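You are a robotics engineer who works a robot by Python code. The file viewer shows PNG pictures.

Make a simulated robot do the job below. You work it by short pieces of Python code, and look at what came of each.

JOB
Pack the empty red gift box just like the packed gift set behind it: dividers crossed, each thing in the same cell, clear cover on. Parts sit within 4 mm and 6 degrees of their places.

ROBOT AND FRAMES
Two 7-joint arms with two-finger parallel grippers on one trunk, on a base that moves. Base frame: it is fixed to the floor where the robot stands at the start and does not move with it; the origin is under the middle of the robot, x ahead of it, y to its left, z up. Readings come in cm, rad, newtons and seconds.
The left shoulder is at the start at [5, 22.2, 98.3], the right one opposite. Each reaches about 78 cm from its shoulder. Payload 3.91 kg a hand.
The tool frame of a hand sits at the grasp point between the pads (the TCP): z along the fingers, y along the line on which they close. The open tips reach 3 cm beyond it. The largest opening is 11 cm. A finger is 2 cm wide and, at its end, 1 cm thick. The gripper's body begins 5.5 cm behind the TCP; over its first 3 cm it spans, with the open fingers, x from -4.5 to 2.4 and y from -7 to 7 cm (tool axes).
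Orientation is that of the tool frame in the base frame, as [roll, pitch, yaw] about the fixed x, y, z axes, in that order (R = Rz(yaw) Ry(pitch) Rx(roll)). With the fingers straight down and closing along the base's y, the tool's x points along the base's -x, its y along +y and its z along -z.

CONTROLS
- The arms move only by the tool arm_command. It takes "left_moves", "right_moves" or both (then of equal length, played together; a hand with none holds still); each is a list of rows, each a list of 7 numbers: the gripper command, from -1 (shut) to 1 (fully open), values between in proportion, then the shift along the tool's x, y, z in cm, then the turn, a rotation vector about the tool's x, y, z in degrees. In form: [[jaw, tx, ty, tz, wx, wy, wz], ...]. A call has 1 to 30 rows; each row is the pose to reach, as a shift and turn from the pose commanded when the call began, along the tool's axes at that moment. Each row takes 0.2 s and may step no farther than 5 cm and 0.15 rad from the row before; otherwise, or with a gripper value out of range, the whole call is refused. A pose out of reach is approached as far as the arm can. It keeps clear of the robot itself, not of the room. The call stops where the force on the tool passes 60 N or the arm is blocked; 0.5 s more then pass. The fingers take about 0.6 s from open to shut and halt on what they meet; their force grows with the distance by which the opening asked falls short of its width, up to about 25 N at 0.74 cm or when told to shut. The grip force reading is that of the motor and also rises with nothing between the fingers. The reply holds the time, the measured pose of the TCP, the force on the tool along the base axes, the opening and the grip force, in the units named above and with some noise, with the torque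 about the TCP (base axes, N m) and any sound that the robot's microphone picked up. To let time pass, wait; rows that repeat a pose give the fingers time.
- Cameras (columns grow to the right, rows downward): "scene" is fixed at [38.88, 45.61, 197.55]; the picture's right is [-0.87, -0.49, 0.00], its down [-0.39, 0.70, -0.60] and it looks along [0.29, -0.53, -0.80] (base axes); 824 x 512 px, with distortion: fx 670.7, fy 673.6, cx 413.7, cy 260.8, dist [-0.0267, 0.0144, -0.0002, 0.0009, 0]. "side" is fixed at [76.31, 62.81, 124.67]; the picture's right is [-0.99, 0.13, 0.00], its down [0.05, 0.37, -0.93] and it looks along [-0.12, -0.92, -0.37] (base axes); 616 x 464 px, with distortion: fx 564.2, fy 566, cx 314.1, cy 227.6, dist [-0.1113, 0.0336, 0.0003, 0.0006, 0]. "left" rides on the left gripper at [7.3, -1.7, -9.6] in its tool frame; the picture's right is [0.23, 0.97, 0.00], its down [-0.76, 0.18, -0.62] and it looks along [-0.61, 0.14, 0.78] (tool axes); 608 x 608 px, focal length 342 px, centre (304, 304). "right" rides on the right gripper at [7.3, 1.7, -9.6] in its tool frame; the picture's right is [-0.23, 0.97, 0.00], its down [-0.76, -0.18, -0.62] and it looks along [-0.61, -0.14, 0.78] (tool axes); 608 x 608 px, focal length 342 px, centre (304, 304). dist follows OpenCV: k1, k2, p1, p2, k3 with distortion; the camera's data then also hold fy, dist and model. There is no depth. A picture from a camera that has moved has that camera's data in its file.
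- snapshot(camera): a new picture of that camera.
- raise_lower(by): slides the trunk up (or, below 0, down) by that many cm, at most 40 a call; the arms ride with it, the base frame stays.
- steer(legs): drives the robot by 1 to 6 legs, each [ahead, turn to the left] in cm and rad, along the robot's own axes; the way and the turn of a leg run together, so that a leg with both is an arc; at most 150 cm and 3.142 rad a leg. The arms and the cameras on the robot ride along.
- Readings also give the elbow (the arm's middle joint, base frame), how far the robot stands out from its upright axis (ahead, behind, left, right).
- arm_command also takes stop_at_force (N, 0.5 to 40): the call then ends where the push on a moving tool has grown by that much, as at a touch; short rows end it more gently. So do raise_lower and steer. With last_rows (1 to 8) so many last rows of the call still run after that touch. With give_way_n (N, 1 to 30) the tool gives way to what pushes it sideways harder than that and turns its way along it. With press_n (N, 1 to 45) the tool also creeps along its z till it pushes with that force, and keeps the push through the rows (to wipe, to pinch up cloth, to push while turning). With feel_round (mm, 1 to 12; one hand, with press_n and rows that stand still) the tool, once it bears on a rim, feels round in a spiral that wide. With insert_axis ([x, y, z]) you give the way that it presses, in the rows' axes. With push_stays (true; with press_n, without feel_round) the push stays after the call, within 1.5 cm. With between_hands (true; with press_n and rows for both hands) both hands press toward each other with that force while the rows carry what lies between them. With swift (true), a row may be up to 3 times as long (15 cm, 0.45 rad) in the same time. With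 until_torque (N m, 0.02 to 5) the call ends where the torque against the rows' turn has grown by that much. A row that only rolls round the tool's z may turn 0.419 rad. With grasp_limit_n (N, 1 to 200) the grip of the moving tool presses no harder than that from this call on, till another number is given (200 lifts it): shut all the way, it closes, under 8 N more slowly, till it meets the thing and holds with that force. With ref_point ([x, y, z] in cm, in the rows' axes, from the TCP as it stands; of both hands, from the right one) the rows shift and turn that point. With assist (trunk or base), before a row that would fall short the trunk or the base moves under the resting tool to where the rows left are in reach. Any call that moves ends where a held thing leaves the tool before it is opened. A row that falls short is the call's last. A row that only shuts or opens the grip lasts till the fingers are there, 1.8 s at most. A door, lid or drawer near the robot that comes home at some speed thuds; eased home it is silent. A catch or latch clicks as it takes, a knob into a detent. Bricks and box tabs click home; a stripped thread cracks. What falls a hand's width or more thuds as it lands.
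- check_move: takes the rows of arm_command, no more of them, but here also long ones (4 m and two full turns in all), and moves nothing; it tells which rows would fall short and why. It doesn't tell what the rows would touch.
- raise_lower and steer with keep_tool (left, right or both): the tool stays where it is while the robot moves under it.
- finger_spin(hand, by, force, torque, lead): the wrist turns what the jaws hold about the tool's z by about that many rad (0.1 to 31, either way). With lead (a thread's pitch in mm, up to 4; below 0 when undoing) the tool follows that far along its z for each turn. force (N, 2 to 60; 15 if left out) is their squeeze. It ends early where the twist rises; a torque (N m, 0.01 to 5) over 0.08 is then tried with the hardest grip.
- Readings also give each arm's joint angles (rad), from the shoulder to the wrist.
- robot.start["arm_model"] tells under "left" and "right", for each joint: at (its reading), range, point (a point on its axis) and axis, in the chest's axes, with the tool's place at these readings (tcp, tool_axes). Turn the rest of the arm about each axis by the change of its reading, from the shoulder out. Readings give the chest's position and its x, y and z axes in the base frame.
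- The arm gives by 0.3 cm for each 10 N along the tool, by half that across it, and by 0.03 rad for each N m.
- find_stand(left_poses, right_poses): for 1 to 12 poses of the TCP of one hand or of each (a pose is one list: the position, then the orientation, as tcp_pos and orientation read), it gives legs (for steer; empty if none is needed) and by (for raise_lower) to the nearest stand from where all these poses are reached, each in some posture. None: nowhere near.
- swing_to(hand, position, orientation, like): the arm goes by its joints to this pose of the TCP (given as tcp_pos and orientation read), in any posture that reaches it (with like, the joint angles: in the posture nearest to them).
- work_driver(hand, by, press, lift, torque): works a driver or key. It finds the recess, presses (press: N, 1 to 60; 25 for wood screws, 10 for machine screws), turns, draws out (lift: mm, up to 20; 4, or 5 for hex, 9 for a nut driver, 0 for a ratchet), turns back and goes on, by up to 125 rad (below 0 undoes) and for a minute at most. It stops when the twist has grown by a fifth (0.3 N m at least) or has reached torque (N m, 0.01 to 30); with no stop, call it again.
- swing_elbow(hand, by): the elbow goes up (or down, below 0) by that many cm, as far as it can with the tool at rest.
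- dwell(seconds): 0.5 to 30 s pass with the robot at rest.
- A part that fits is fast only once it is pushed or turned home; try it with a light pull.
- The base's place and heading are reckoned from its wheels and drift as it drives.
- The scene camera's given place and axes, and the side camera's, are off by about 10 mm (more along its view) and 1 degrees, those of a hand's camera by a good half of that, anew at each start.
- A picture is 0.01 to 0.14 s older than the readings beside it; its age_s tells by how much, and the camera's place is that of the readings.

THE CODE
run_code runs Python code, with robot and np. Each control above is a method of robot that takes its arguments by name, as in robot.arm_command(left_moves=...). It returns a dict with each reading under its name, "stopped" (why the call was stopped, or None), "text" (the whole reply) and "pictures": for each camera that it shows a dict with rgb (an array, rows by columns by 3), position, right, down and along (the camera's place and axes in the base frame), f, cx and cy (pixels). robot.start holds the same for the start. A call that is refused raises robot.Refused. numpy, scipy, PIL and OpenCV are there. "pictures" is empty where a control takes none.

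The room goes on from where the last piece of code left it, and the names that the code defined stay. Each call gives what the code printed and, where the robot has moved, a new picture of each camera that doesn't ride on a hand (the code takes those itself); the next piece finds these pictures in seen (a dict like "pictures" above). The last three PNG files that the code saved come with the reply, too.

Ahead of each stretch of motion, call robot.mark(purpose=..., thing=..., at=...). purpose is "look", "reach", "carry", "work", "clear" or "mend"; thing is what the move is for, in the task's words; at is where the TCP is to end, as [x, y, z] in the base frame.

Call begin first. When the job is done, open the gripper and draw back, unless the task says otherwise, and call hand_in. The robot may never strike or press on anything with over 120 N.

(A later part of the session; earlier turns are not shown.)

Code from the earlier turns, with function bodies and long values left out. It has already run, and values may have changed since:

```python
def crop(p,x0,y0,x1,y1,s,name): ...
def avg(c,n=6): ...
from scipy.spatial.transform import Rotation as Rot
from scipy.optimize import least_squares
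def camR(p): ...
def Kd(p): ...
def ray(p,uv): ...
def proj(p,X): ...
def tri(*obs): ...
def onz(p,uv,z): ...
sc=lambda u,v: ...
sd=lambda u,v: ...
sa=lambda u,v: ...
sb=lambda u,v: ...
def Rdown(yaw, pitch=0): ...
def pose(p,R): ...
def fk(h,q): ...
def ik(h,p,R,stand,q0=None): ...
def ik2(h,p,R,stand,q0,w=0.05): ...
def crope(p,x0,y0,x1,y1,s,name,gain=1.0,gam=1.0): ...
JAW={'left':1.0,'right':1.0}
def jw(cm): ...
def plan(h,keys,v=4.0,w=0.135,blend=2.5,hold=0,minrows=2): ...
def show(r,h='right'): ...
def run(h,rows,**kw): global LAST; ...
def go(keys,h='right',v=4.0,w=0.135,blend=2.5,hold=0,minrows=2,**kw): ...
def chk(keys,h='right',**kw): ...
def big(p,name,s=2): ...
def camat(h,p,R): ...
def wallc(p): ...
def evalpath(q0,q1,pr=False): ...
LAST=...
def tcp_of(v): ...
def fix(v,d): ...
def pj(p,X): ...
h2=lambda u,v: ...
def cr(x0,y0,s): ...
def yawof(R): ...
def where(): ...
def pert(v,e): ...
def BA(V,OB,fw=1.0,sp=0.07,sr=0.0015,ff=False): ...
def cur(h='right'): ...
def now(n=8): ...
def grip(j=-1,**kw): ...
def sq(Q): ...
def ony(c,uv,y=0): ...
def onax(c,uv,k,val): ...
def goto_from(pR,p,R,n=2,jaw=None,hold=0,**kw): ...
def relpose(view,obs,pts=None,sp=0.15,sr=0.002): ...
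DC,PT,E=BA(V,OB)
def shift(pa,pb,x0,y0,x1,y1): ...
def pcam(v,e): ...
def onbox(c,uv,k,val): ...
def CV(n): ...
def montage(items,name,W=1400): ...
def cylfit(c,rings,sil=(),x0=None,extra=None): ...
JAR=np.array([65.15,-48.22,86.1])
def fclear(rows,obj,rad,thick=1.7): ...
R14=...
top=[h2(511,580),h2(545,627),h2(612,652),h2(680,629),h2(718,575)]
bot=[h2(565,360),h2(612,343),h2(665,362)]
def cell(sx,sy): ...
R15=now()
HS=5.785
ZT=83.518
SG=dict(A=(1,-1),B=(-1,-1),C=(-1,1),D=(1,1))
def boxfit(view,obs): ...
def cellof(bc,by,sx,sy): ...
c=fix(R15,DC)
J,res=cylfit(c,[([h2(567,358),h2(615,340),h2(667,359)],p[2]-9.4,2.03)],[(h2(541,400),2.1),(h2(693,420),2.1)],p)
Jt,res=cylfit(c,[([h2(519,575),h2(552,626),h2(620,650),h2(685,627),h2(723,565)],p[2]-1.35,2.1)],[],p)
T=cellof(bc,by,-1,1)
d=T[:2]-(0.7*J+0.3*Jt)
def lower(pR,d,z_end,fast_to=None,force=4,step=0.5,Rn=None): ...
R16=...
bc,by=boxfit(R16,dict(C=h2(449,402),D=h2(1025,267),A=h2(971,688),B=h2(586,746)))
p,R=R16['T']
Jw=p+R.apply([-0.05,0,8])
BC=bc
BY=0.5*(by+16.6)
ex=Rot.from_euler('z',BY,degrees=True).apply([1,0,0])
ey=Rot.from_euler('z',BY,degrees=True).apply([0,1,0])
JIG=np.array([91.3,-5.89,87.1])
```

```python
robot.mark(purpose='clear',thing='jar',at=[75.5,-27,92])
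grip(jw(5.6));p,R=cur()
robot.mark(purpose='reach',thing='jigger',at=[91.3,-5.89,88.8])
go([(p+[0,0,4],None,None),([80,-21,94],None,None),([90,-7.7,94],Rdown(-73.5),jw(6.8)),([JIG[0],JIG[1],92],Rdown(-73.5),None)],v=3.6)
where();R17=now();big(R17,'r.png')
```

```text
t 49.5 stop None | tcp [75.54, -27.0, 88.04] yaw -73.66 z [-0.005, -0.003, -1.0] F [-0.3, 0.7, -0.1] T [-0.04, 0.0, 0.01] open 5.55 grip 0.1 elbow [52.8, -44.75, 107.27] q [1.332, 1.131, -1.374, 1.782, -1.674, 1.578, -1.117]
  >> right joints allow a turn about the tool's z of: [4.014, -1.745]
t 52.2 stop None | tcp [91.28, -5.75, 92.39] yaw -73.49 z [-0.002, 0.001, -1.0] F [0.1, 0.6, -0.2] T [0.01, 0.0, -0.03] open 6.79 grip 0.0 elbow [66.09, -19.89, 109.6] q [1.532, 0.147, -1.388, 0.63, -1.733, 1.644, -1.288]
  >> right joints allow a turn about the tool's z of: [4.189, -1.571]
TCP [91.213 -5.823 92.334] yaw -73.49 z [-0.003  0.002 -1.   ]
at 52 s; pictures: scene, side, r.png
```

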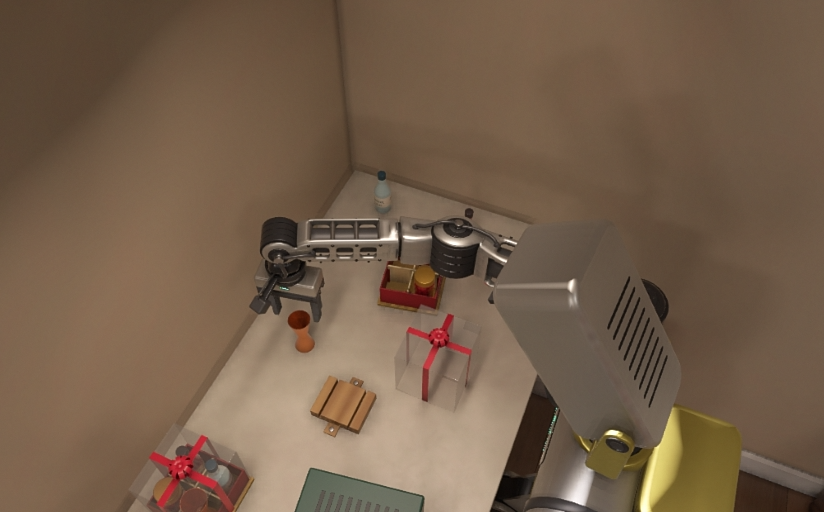

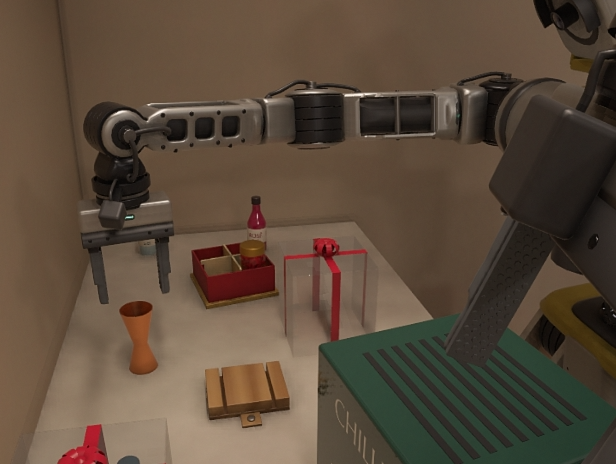

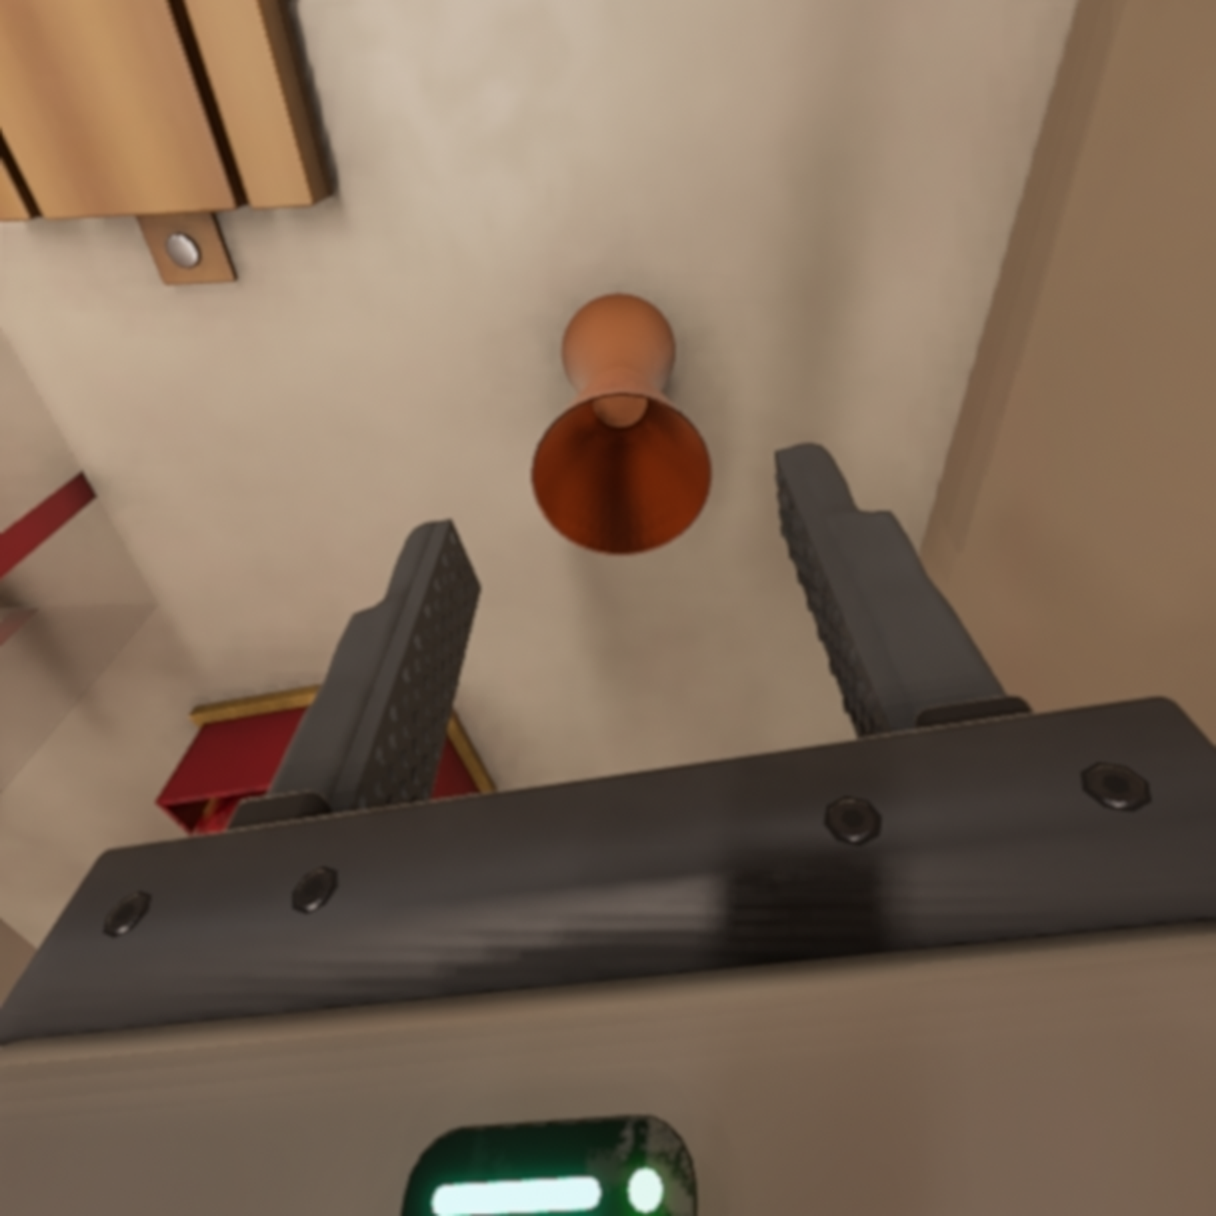

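```python
c=fix(R17,DC);p,R=R17['T']
def circ(c,uvs,z):
    Pz=np.array([onz(c,uv,z)[:2] for uv in uvs]);A=np.c_[2*Pz,np.ones(len(Pz))];s=np.linalg.lstsq(A,(Pz**2).sum(1),rcond=None)[0];r=np.sqrt(s[2]+s[0]**2+s[1]**2);return s[:2],round(float(r),3)
rim=[h2(531,470),h2(621,555),h2(712,470),h2(621,391),h2(557,530),h2(686,530)];base=[h2(562,350),h2(618,293),h2(676,350),h2(578,310),h2(660,310)]
for z in [86.9,87.1,87.3]: print(z,circ(c,rim,z))
print(circ(c,base,77.9),pj(c,PT['sm'])*2)
J=0.5*(circ(c,rim,87.1)[0]+circ(c,base,77.9)[0]);print(J)
goto_from((p,R),[J[0],J[1],88.7],Rdown(-73.5),n=3,jaw=jw(5.8),hold=1)
R18=now();p,R=where();c=fix(R18,DC);big(R18,'r.png')
```

```text
86.9 (array([91.327, -6.015]), 2.22)
87.1 (array([91.317, -5.91 ]), 2.191)
87.3 (array([91.308, -5.804]), 2.162)
(array([91.312, -5.904]), 1.981) [[185.486 248.384]]
[91.315 -5.907]
t 53.2 stop None | tcp [91.43, -5.88, 88.58] yaw -73.37 z [-0.002, 0.004, -1.0] F [-0.5, -0.7, -0.2] T [0.01, -0.02, -0.01] open 5.8 grip 0.1 elbow [65.77, -19.73, 107.7] q [1.473, 0.138, -1.405, 0.607, -1.747, 1.58, -1.302]
  >> right joints allow a turn about the tool's z of: [4.363, -1.571]
TCP [91.434 -5.826 88.535] yaw -73.34 z [-0.002  0.003 -1.   ]
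at 53 s; pictures: scene, side, r.png
```

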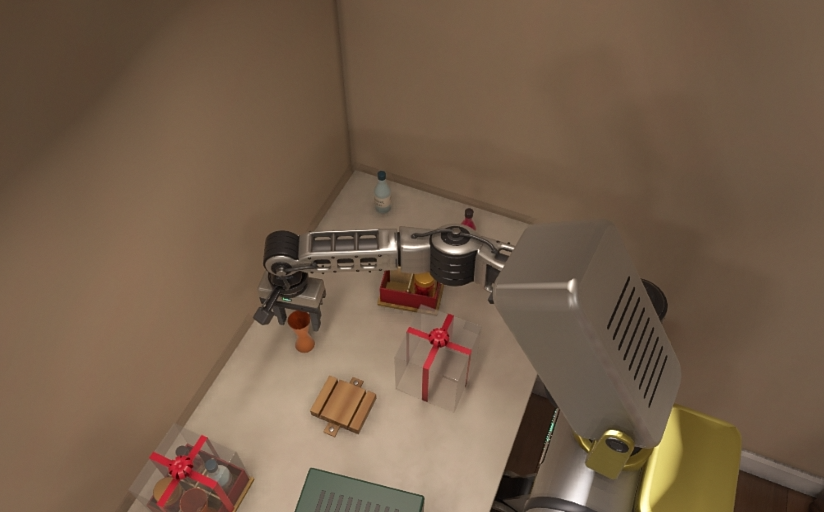

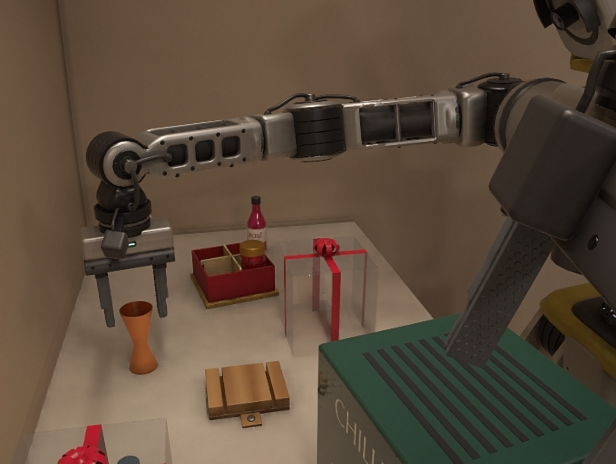

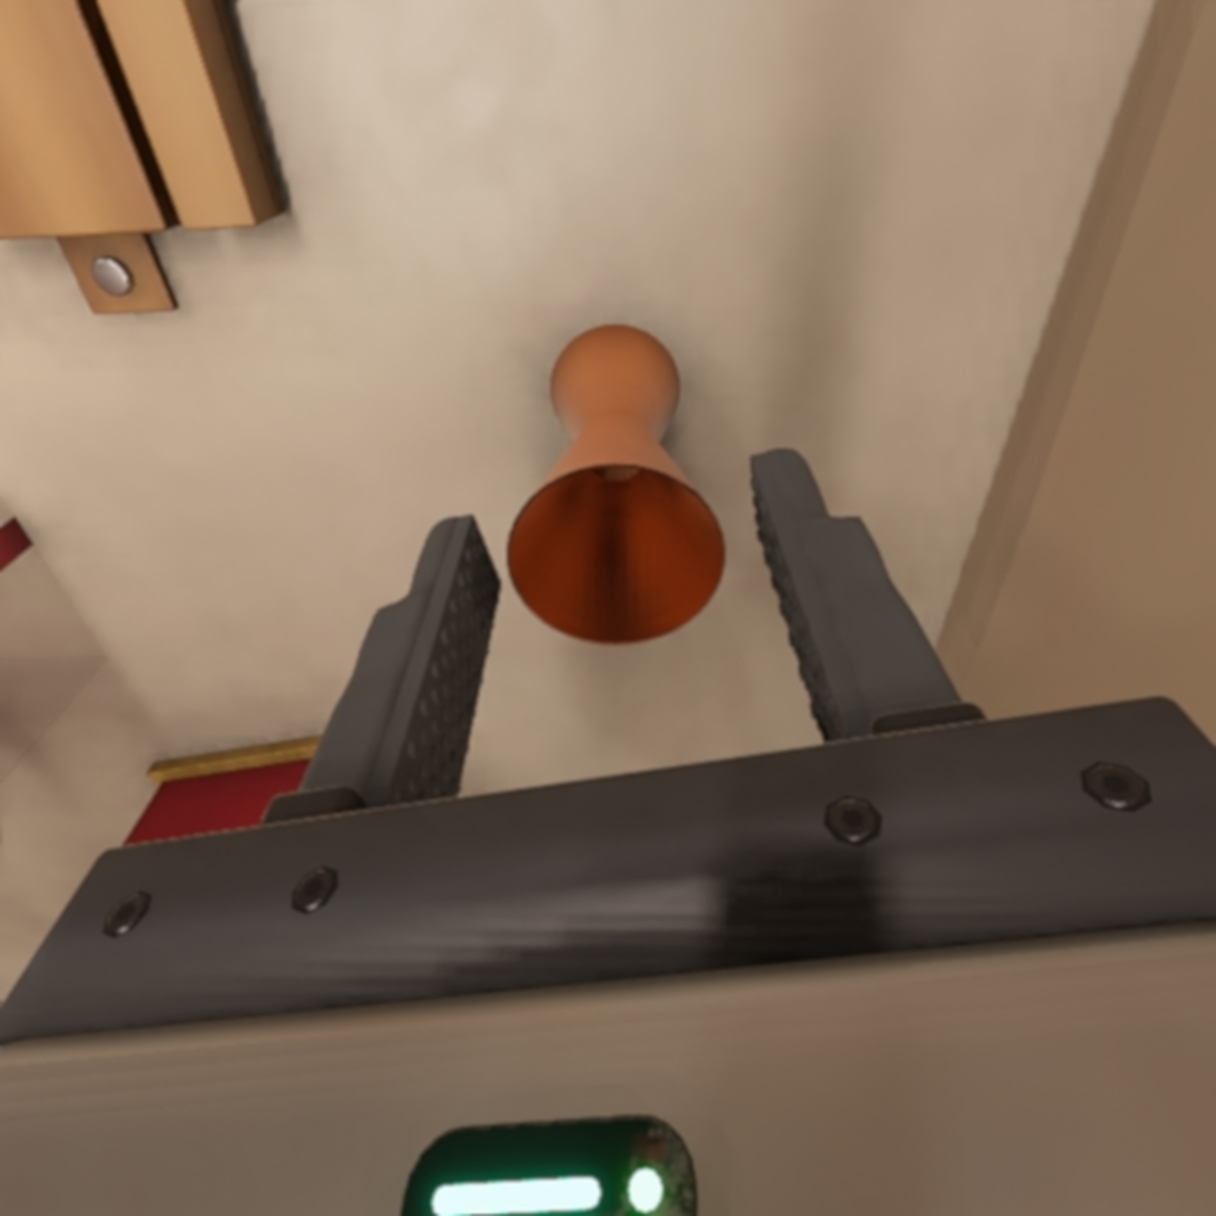

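```python
grip(grasp_limit_n=14);G4=now();p,R=where()
T=cell(-1,-1);print(T)
robot.mark(purpose='carry',thing='jigger',at=[float(T[0]),float(T[1]),89.3])
go([(p+[-0.3,-0.5,4.5],None,None),([88,-14,96.8],None,None),([82.5,-30,96.8],Rdown(BY-90),None),([T[0],T[1],95.7],Rdown(BY-90),None)],v=3.2,hold=1)
where();R19=now();big(R19,'r.png')
```

```text
t 54.4 stop None | tcp [91.42, -5.88, 88.58] yaw -73.37 z [-0.002, 0.004, -1.0] F [-1.1, -0.3, 0.3] T [0.02, 0.0, 0.02] open 4.24 grip 12.1 elbow [65.77, -19.73, 107.7] q [1.473, 0.14, -1.405, 0.611, -1.747, 1.58, -1.302]
  >> right joints allow a turn about the tool's z of: [4.363, -1.571]
TCP [91.42  -5.827 88.536] yaw -73.33 z [-0.002  0.003 -1.   ]
[ 77.039 -32.507  83.518]
t 57.4 stop None | tcp [76.98, -32.64, 95.57] yaw -73.83 z [0.005, 0.003, -1.0] F [-0.3, 0.2, 0.0] T [0.0, 0.03, -0.01] open 4.24 grip 12.1 elbow [51.56, -45.71, 109.43] q [1.463, 1.192, -1.288, 1.655, -1.595, 1.751, -1.3]
  >> right joints allow a turn about the tool's z of: [4.189, -1.571]
TCP [ 76.864 -32.698  95.617] yaw -73.76 z [ 0.004  0.003 -1.   ]
at 57 s; pictures: scene, side, r.png
```

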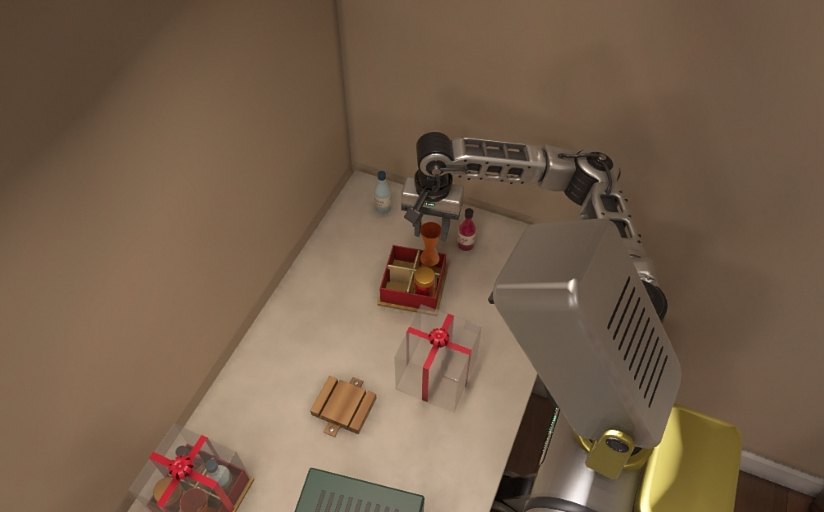

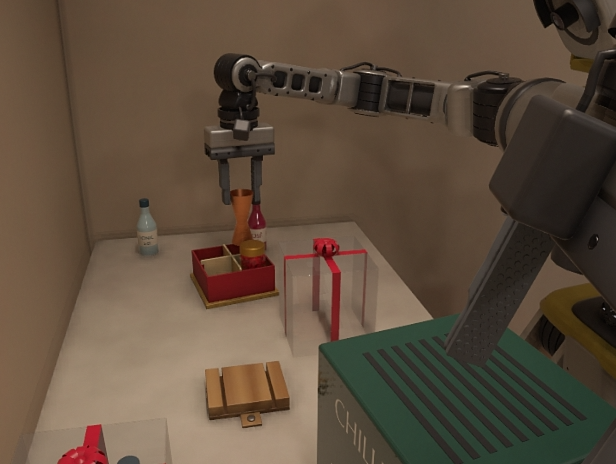

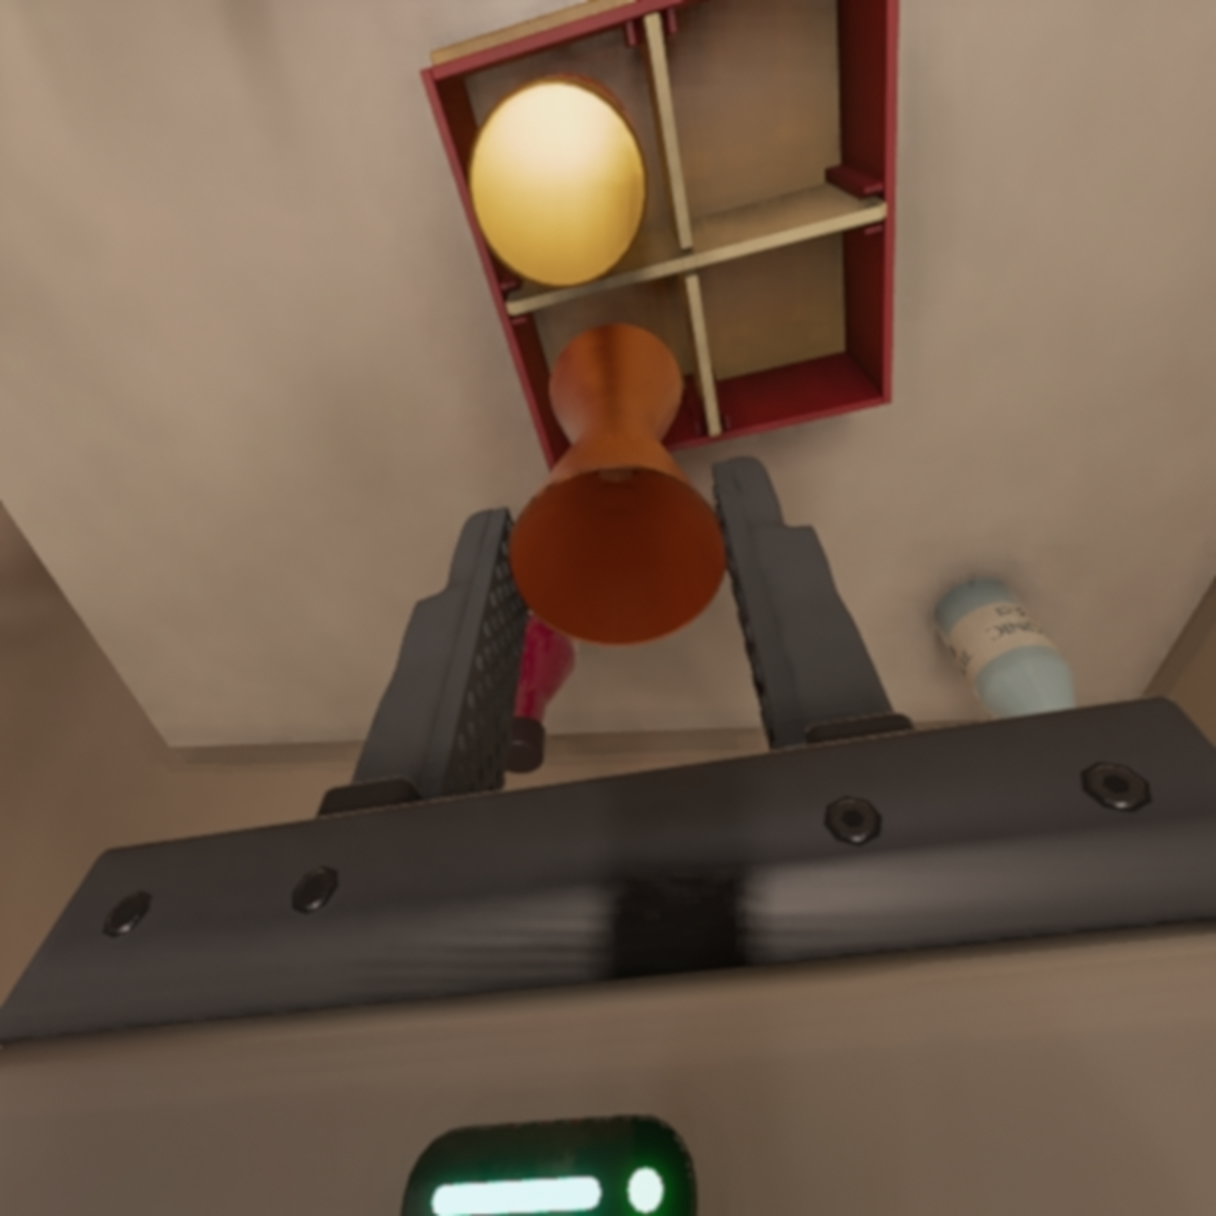

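```python
bc,by=boxfit(R19,dict(C=h2(420,71),A=h2(891,402)))
c=fix(R19,DC);p,R=R19['T'];inb=lambda X:Rot.from_euler('z',-by,degrees=True).apply(np.r_[X[:2],0]-np.r_[bc[:2],0])[:2]
print('cross',inb(onz(c,h2(689,262),83.72)),'jar',inb(circ(c,[h2(470,182),h2(563,286),h2(646,185),h2(553,80)],86.85)[0]))
Jb=circ(c,[h2(550,385),h2(616,323),h2(682,385),h2(568,343),h2(664,343)],p[2]-10.65);Jt=circ(c,[h2(510,555),h2(618,645),h2(726,555),h2(618,466)],p[2]-1.44);print(Jb,Jt,R.inv().apply(np.r_[Jb[0],p[2]-10.65]-p))
T=cellof(bc,by,-1,-1);d=T[:2]-(0.7*Jb[0]+0.3*Jt[0]);print(T,d)
if np.linalg.norm(d)<0.5:
    lower((p,R),d,88.5,force=3);where();R20=now();big(R20,'r.png')
```

```text
box [ 78.776 -29.185  16.672   0.053] res [ 0.1  0.  -0.1 -0.1]
cross [ 0.03  -0.066] jar [-2.857  2.837]
(array([ 76.913, -32.676]), 2.003) (array([ 76.86 , -32.648]), 2.131) [-0.009  0.002 10.65 ]
[ 76.88  -32.702  83.518] [-0.017 -0.034]
t 60.8 stop stopped in row 14 (right hand): the force on the tool changed by as much as was asked; the commanded pose now lies on the row's line, as far along as the tool got | tcp [76.95, -32.69, 89.36] yaw -73.83 z [0.005, 0.003, -1.0] F [-0.1, -0.8, 0.4] T [0.02, -0.1, -0.03] open 4.24 grip 11.3 elbow [51.01, -46.06, 107.61] q [1.333, 1.201, -1.33, 1.662, -1.653, 1.592, -1.307]
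  >> right joints allow a turn about the tool's z of: [4.189, -1.571]
  >> stopped in row 14 (right hand): the force on the tool changed by as much as was asked; the commanded pose now lies on the row's line, as far along as the tool got
TCP [ 76.899 -32.686  89.305] yaw -73.82 z [ 0.003  0.003 -1.   ]
at 61 s; pictures: scene, side, r.png
```

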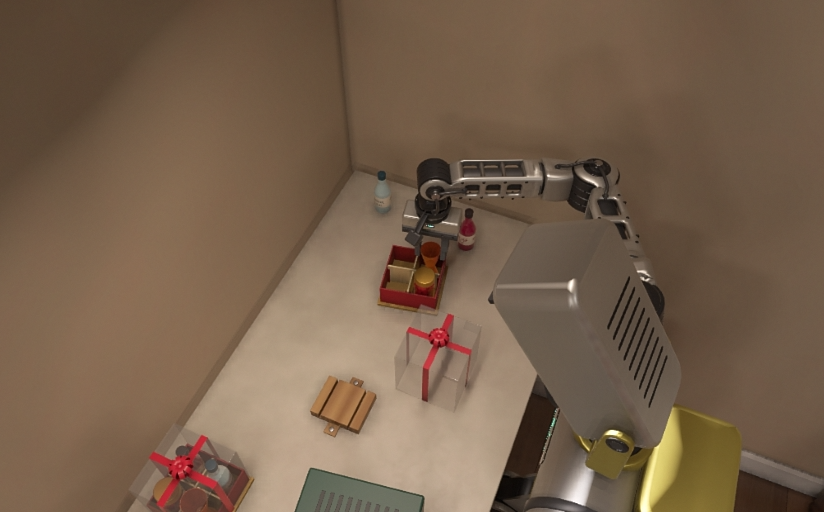

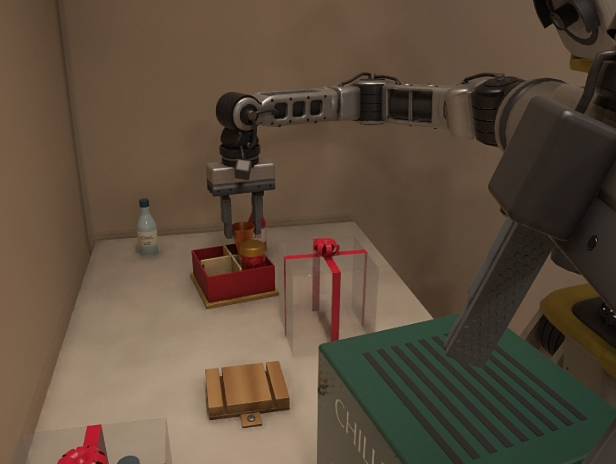

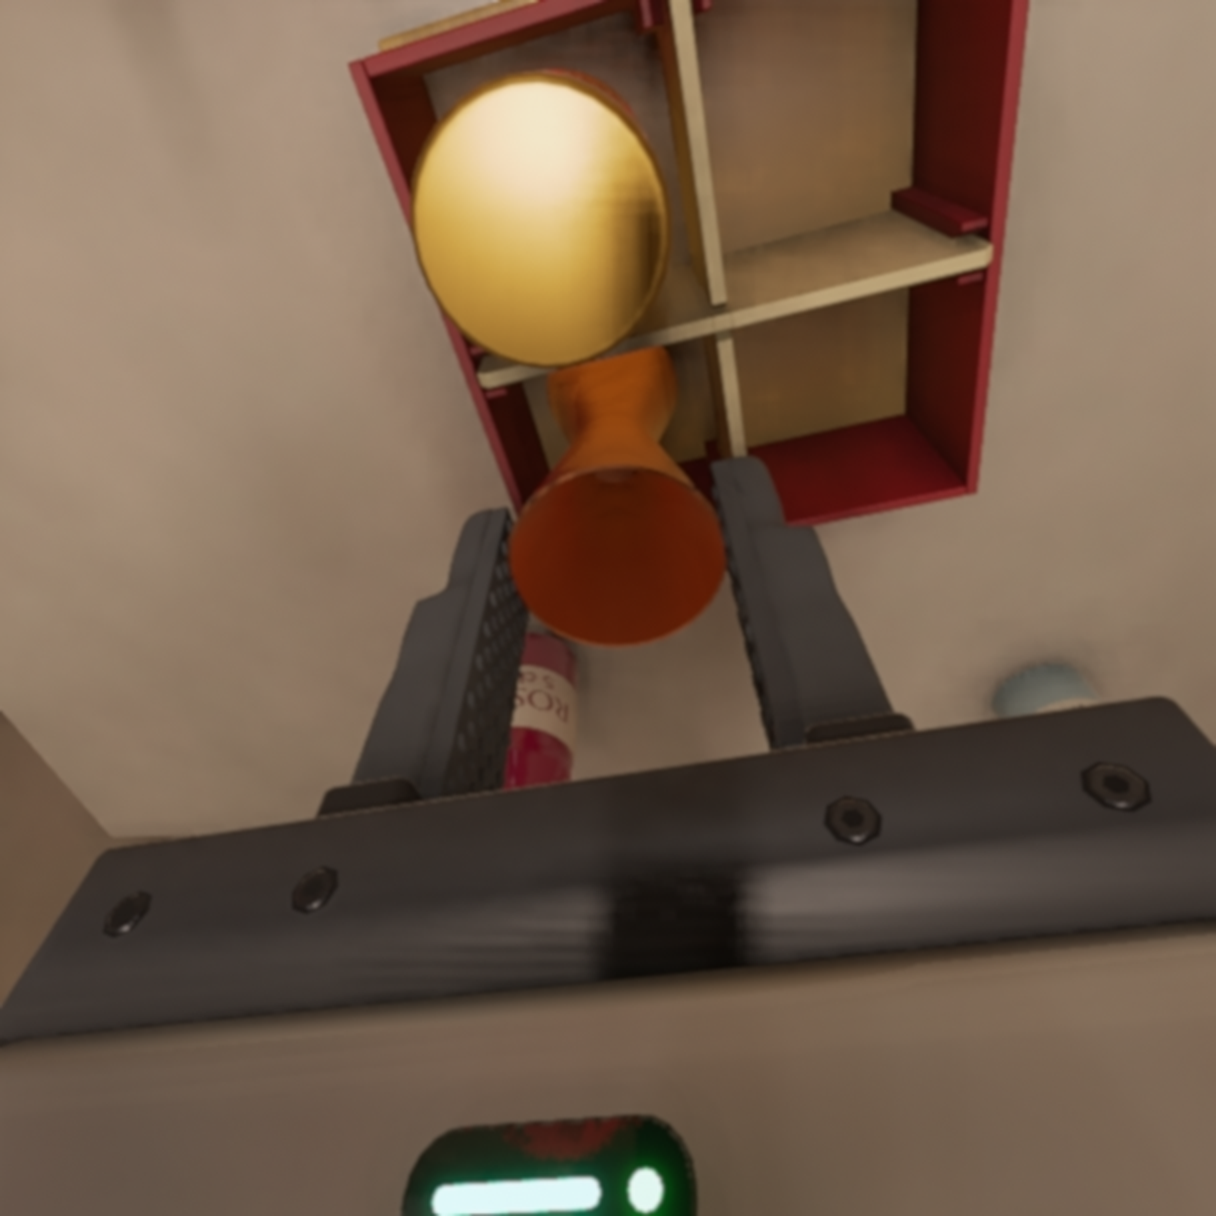

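```python
bc,by=boxfit(R20,dict(C=h2(349,63),A=h2(977,491)));c=fix(R20,DC);p,R=R20['T']
print('cross',inb(onz(c,h2(721,323),83.72)),'jig',inb(p+R.apply([0,0,7])))
ROSE=np.array([74.07,-44.5,89.3])
robot.mark(purpose='clear',thing='jigger',at=[76.9,-32.7,93])
grip(jw(5.6));p,R=cur()
robot.mark(purpose='reach',thing='rosé bottle',at=[74.07,-44.5,90.6])
go([(p+[0,0,4],None,None),([75.5,-39,95.3],None,jw(4.6)),([ROSE[0],ROSE[1],94.5],Rdown(-73.4),jw(4))],v=3.2)
where();R21=now();big(R21,'r.png')
```

```text
box [ 78.909 -29.014  16.651   0.011] res [ 0.  0. -0. -0.]
cross [-0.003 -0.106] jig [-2.952 -2.93 ]
t 61.4 stop None | tcp [76.94, -32.69, 89.35] yaw -73.83 z [0.005, 0.003, -1.0] F [0.0, 0.4, -0.5] T [-0.03, -0.02, -0.01] open 5.61 grip 0.1 elbow [51.23, -46.07, 107.49] q [1.333, 1.201, -1.33, 1.662, -1.653, 1.592, -1.307]
  >> right joints allow a turn about the tool's z of: [4.189, -1.571]
t 63.5 stop None | tcp [74.09, -44.63, 94.53] yaw -73.31 z [0.003, -0.004, -1.0] F [-0.8, -0.2, 0.8] T [-0.02, 0.0, 0.01] open 4.03 grip 0.1 elbow [45.84, -48.52, 109.64] q [1.388, 1.41, -1.25, 1.534, -1.609, 1.709, -1.651]
  >> right joints allow a turn about the tool's z of: [4.538, -1.222]
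TCP [ 74.038 -44.647  94.558] yaw -73.23 z [ 0.003 -0.003 -1.   ]
at 64 s; pictures: scene, side, r.png
```

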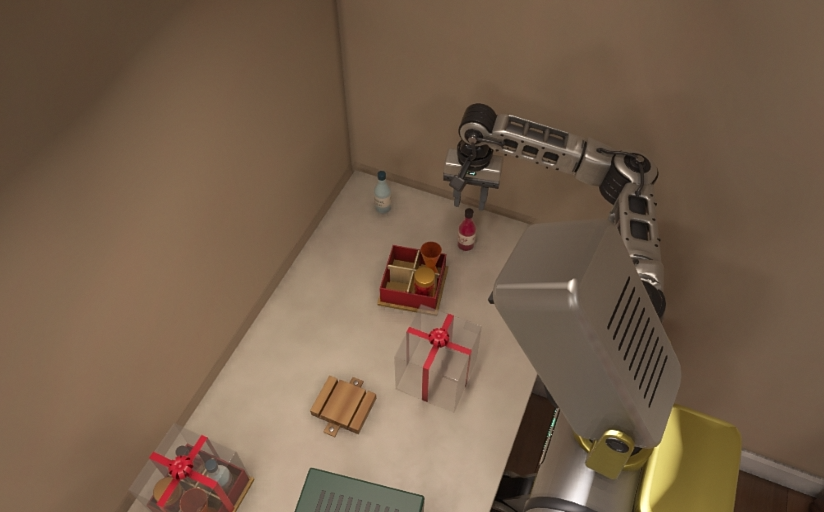

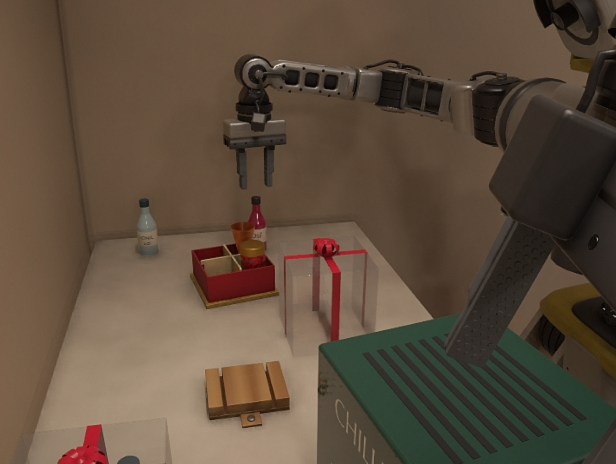

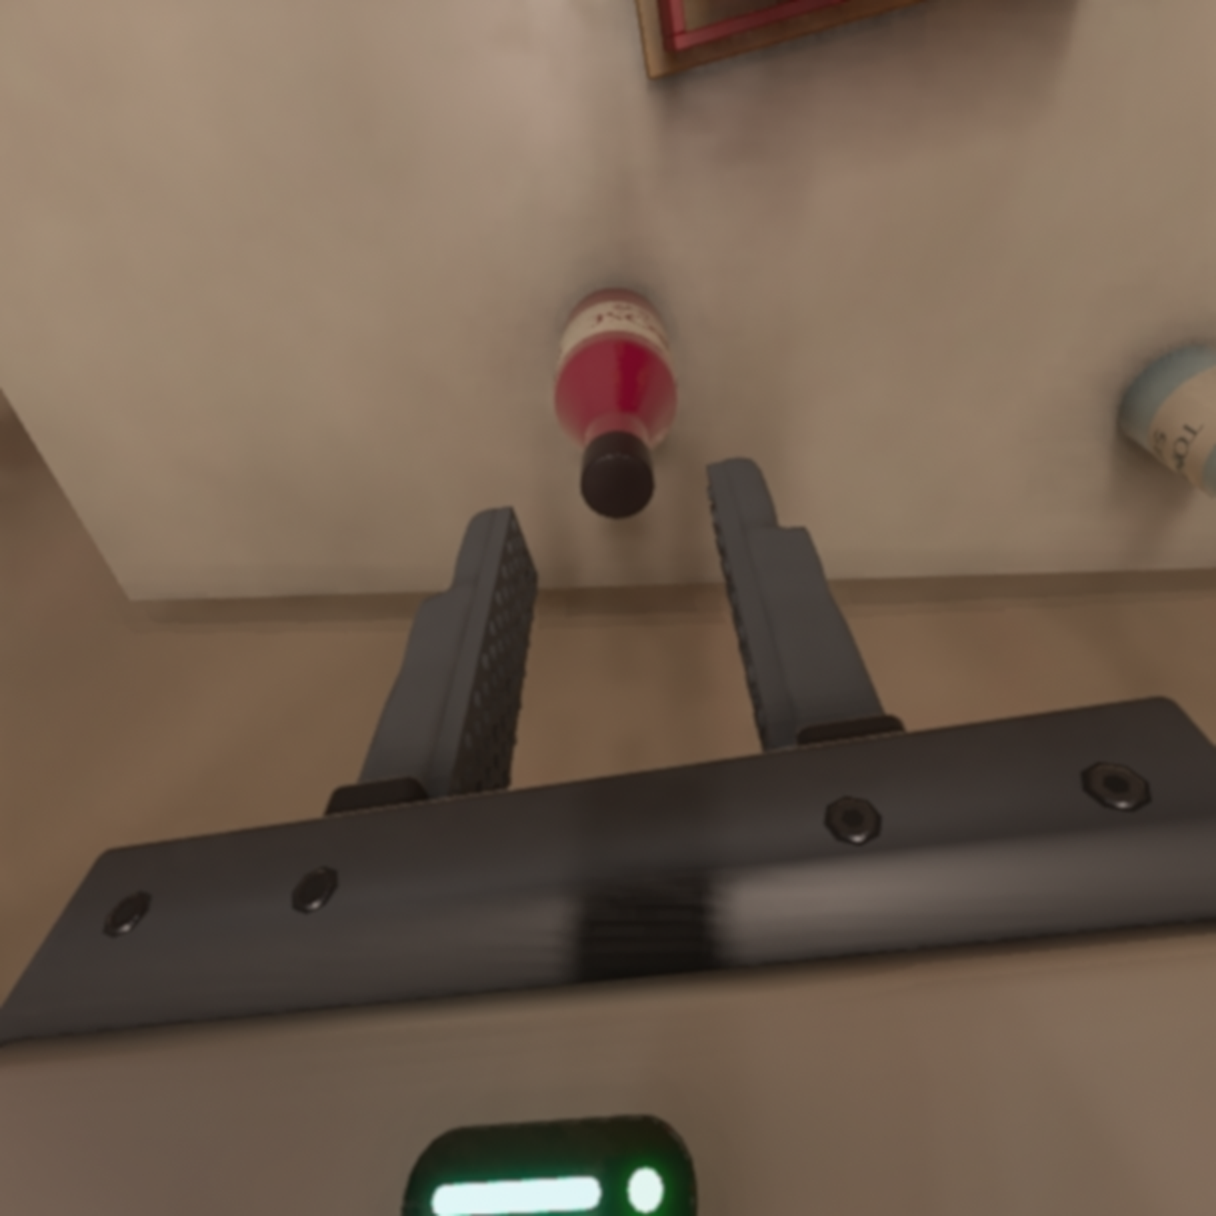

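```python
c=fix(R21,DC);p,R=R21['T']
cap=[h2(581,484),h2(618,519),h2(655,484),h2(591,508),h2(645,508)]
for z in [89.0,89.2,89.4]: print(z,circ(c,cap,z))
Jb,res=cylfit(c,[([h2(583,300),h2(613,288),h2(645,298)],77.9,1.85)],[(h2(560,355),1.92),(h2(672,355),1.92)],ROSE);print(Jb,res)
J=0.5*(circ(c,cap,89.2)[0]+Jb);print(J)
goto_from((p,R),[J[0],J[1],90.6],Rdown(-73.4),n=3,jaw=jw(3.2),hold=1)
R22=now();p,R=where();big(R22,'r.png')
```

```text
89.0 (array([ 74.12 , -45.143]), 0.923)
89.2 (array([ 74.11 , -45.034]), 0.911)
89.4 (array([ 74.1  , -44.924]), 0.899)
[ 74.131 -45.066] [ 0.   -0.01 -0.01  0.02  0.03]
[ 74.121 -45.05 ]
t 64.9 stop None | tcp [74.27, -44.9, 90.57] yaw -73.09 z [-0.002, 0.004, -1.0] F [-0.2, -0.2, -0.3] T [0.0, -0.01, -0.01] open 3.24 grip 0.0 elbow [45.57, -48.71, 108.89] q [1.304, 1.412, -1.285, 1.517, -1.611, 1.592, -1.669]
  >> right joints allow a turn about the tool's z of: [4.538, -1.222]
TCP [ 74.215 -44.967  90.593] yaw -73.21 z [-0.002  0.002 -1.   ]
at 65 s; pictures: scene, side, r.png
```

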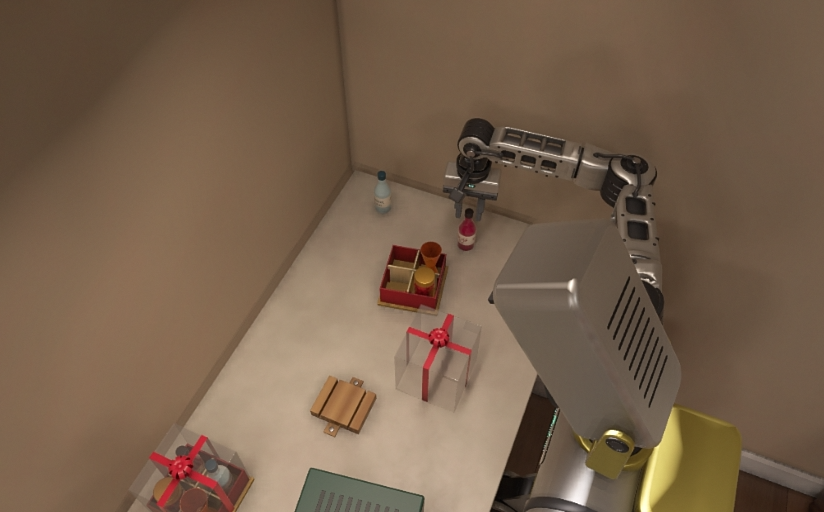

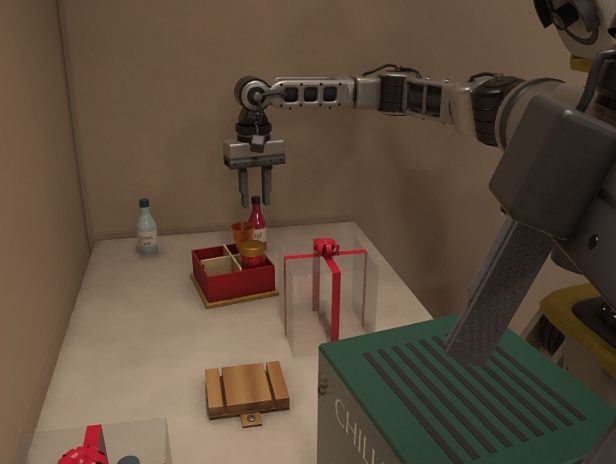

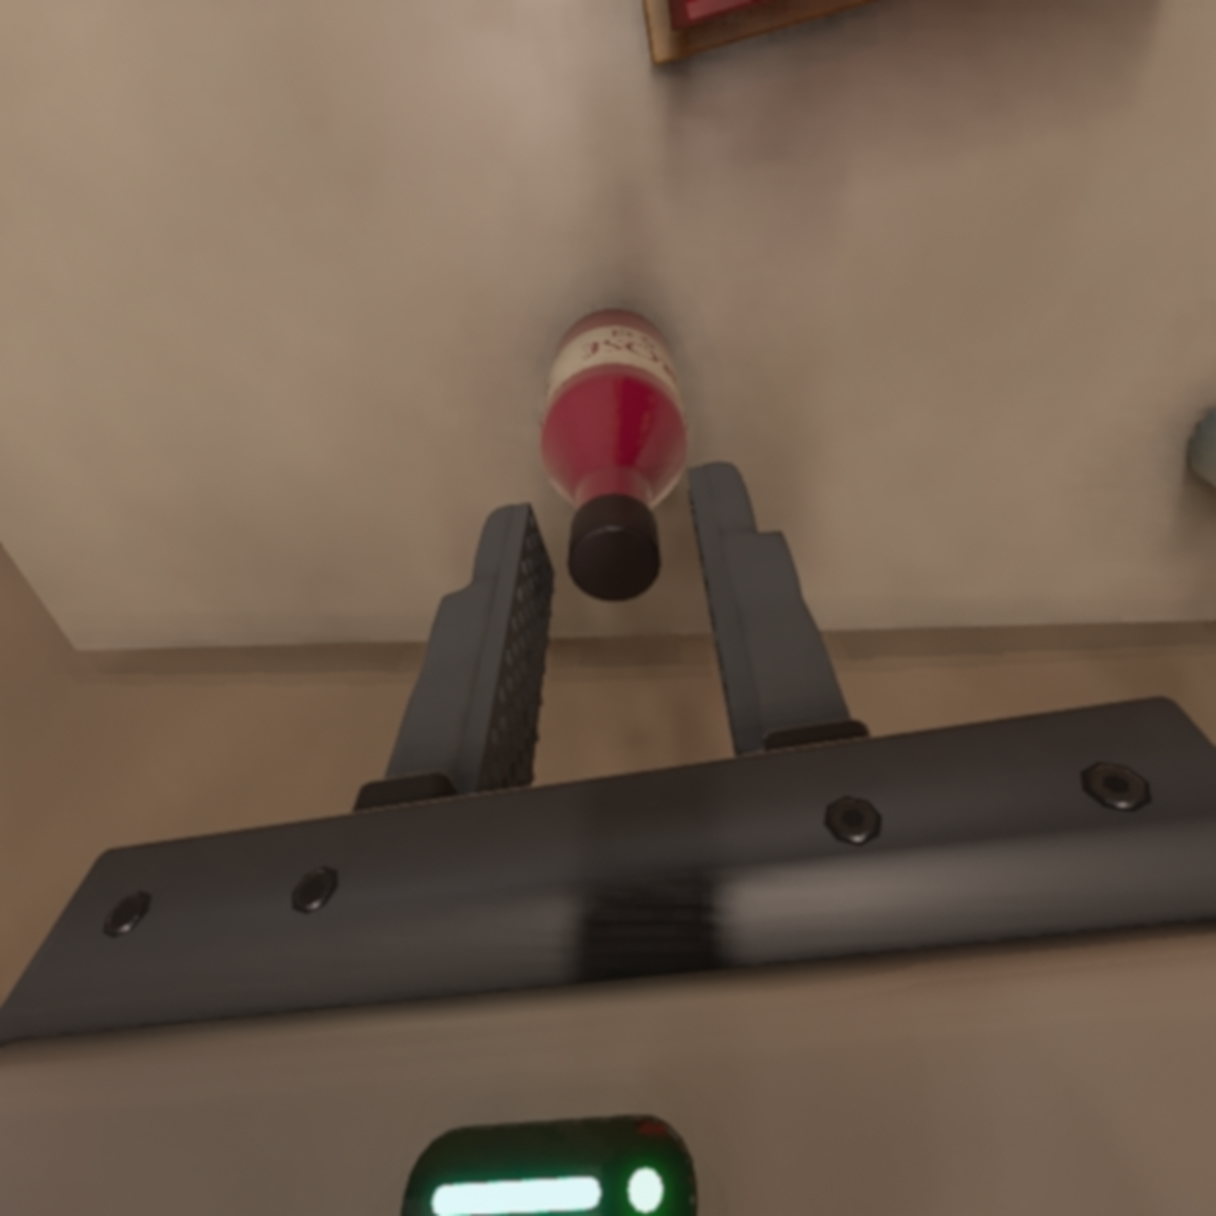

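```python
BC=np.array([78.9,-29.05,ZT]);BY=16.65;ex=Rot.from_euler('z',BY,degrees=True).apply([1,0,0]);ey=Rot.from_euler('z',BY,degrees=True).apply([0,1,0])
grip(grasp_limit_n=200);G5=now();p,R=where()
T=cell(1,1);print(T)
robot.mark(purpose='carry',thing='rosé bottle',at=[float(T[0]),float(T[1]),91.4])
go([(p+[0.3,0.2,4],None,None),([79.5,-41.5,98.8],None,None),([83.2,-32,98.8],Rdown(BY-90),None),([T[0],T[1],97.8],Rdown(BY-90),None)],v=3.0,hold=1)
where();R23=now();big(R23,'r.png')
```

```text
t 65.5 stop None | tcp [74.26, -44.9, 90.57] yaw -73.09 z [-0.002, 0.004, -1.0] F [-0.7, 1.3, -0.8] T [0.02, 0.01, 0.01] open 1.82 grip 24.8 elbow [45.63, -48.51, 109.08] q [1.304, 1.414, -1.285, 1.517, -1.611, 1.592, -1.669]
  >> right joints allow a turn about the tool's z of: [4.538, -1.222]
TCP [ 74.207 -44.967  90.587] yaw -73.21 z [-0.002  0.002 -1.   ]
[ 80.797 -25.534  83.518]
t 68.1 stop None | tcp [80.93, -25.49, 97.74] yaw -73.09 z [-0.002, 0.004, -1.0] F [0.6, -0.3, -1.0] T [0.03, 0.01, -0.03] open 1.82 grip 24.4 elbow [57.95, -41.08, 109.4] q [1.464, 0.929, -1.211, 1.515, -1.649, 1.84, -1.201]
  >> right joints allow a turn about the tool's z of: [4.189, -1.745]
TCP [ 80.866 -25.453  97.783] yaw -73.13 z [-0.002  0.002 -1.   ]
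at 68 s; pictures: scene, side, r.png
```

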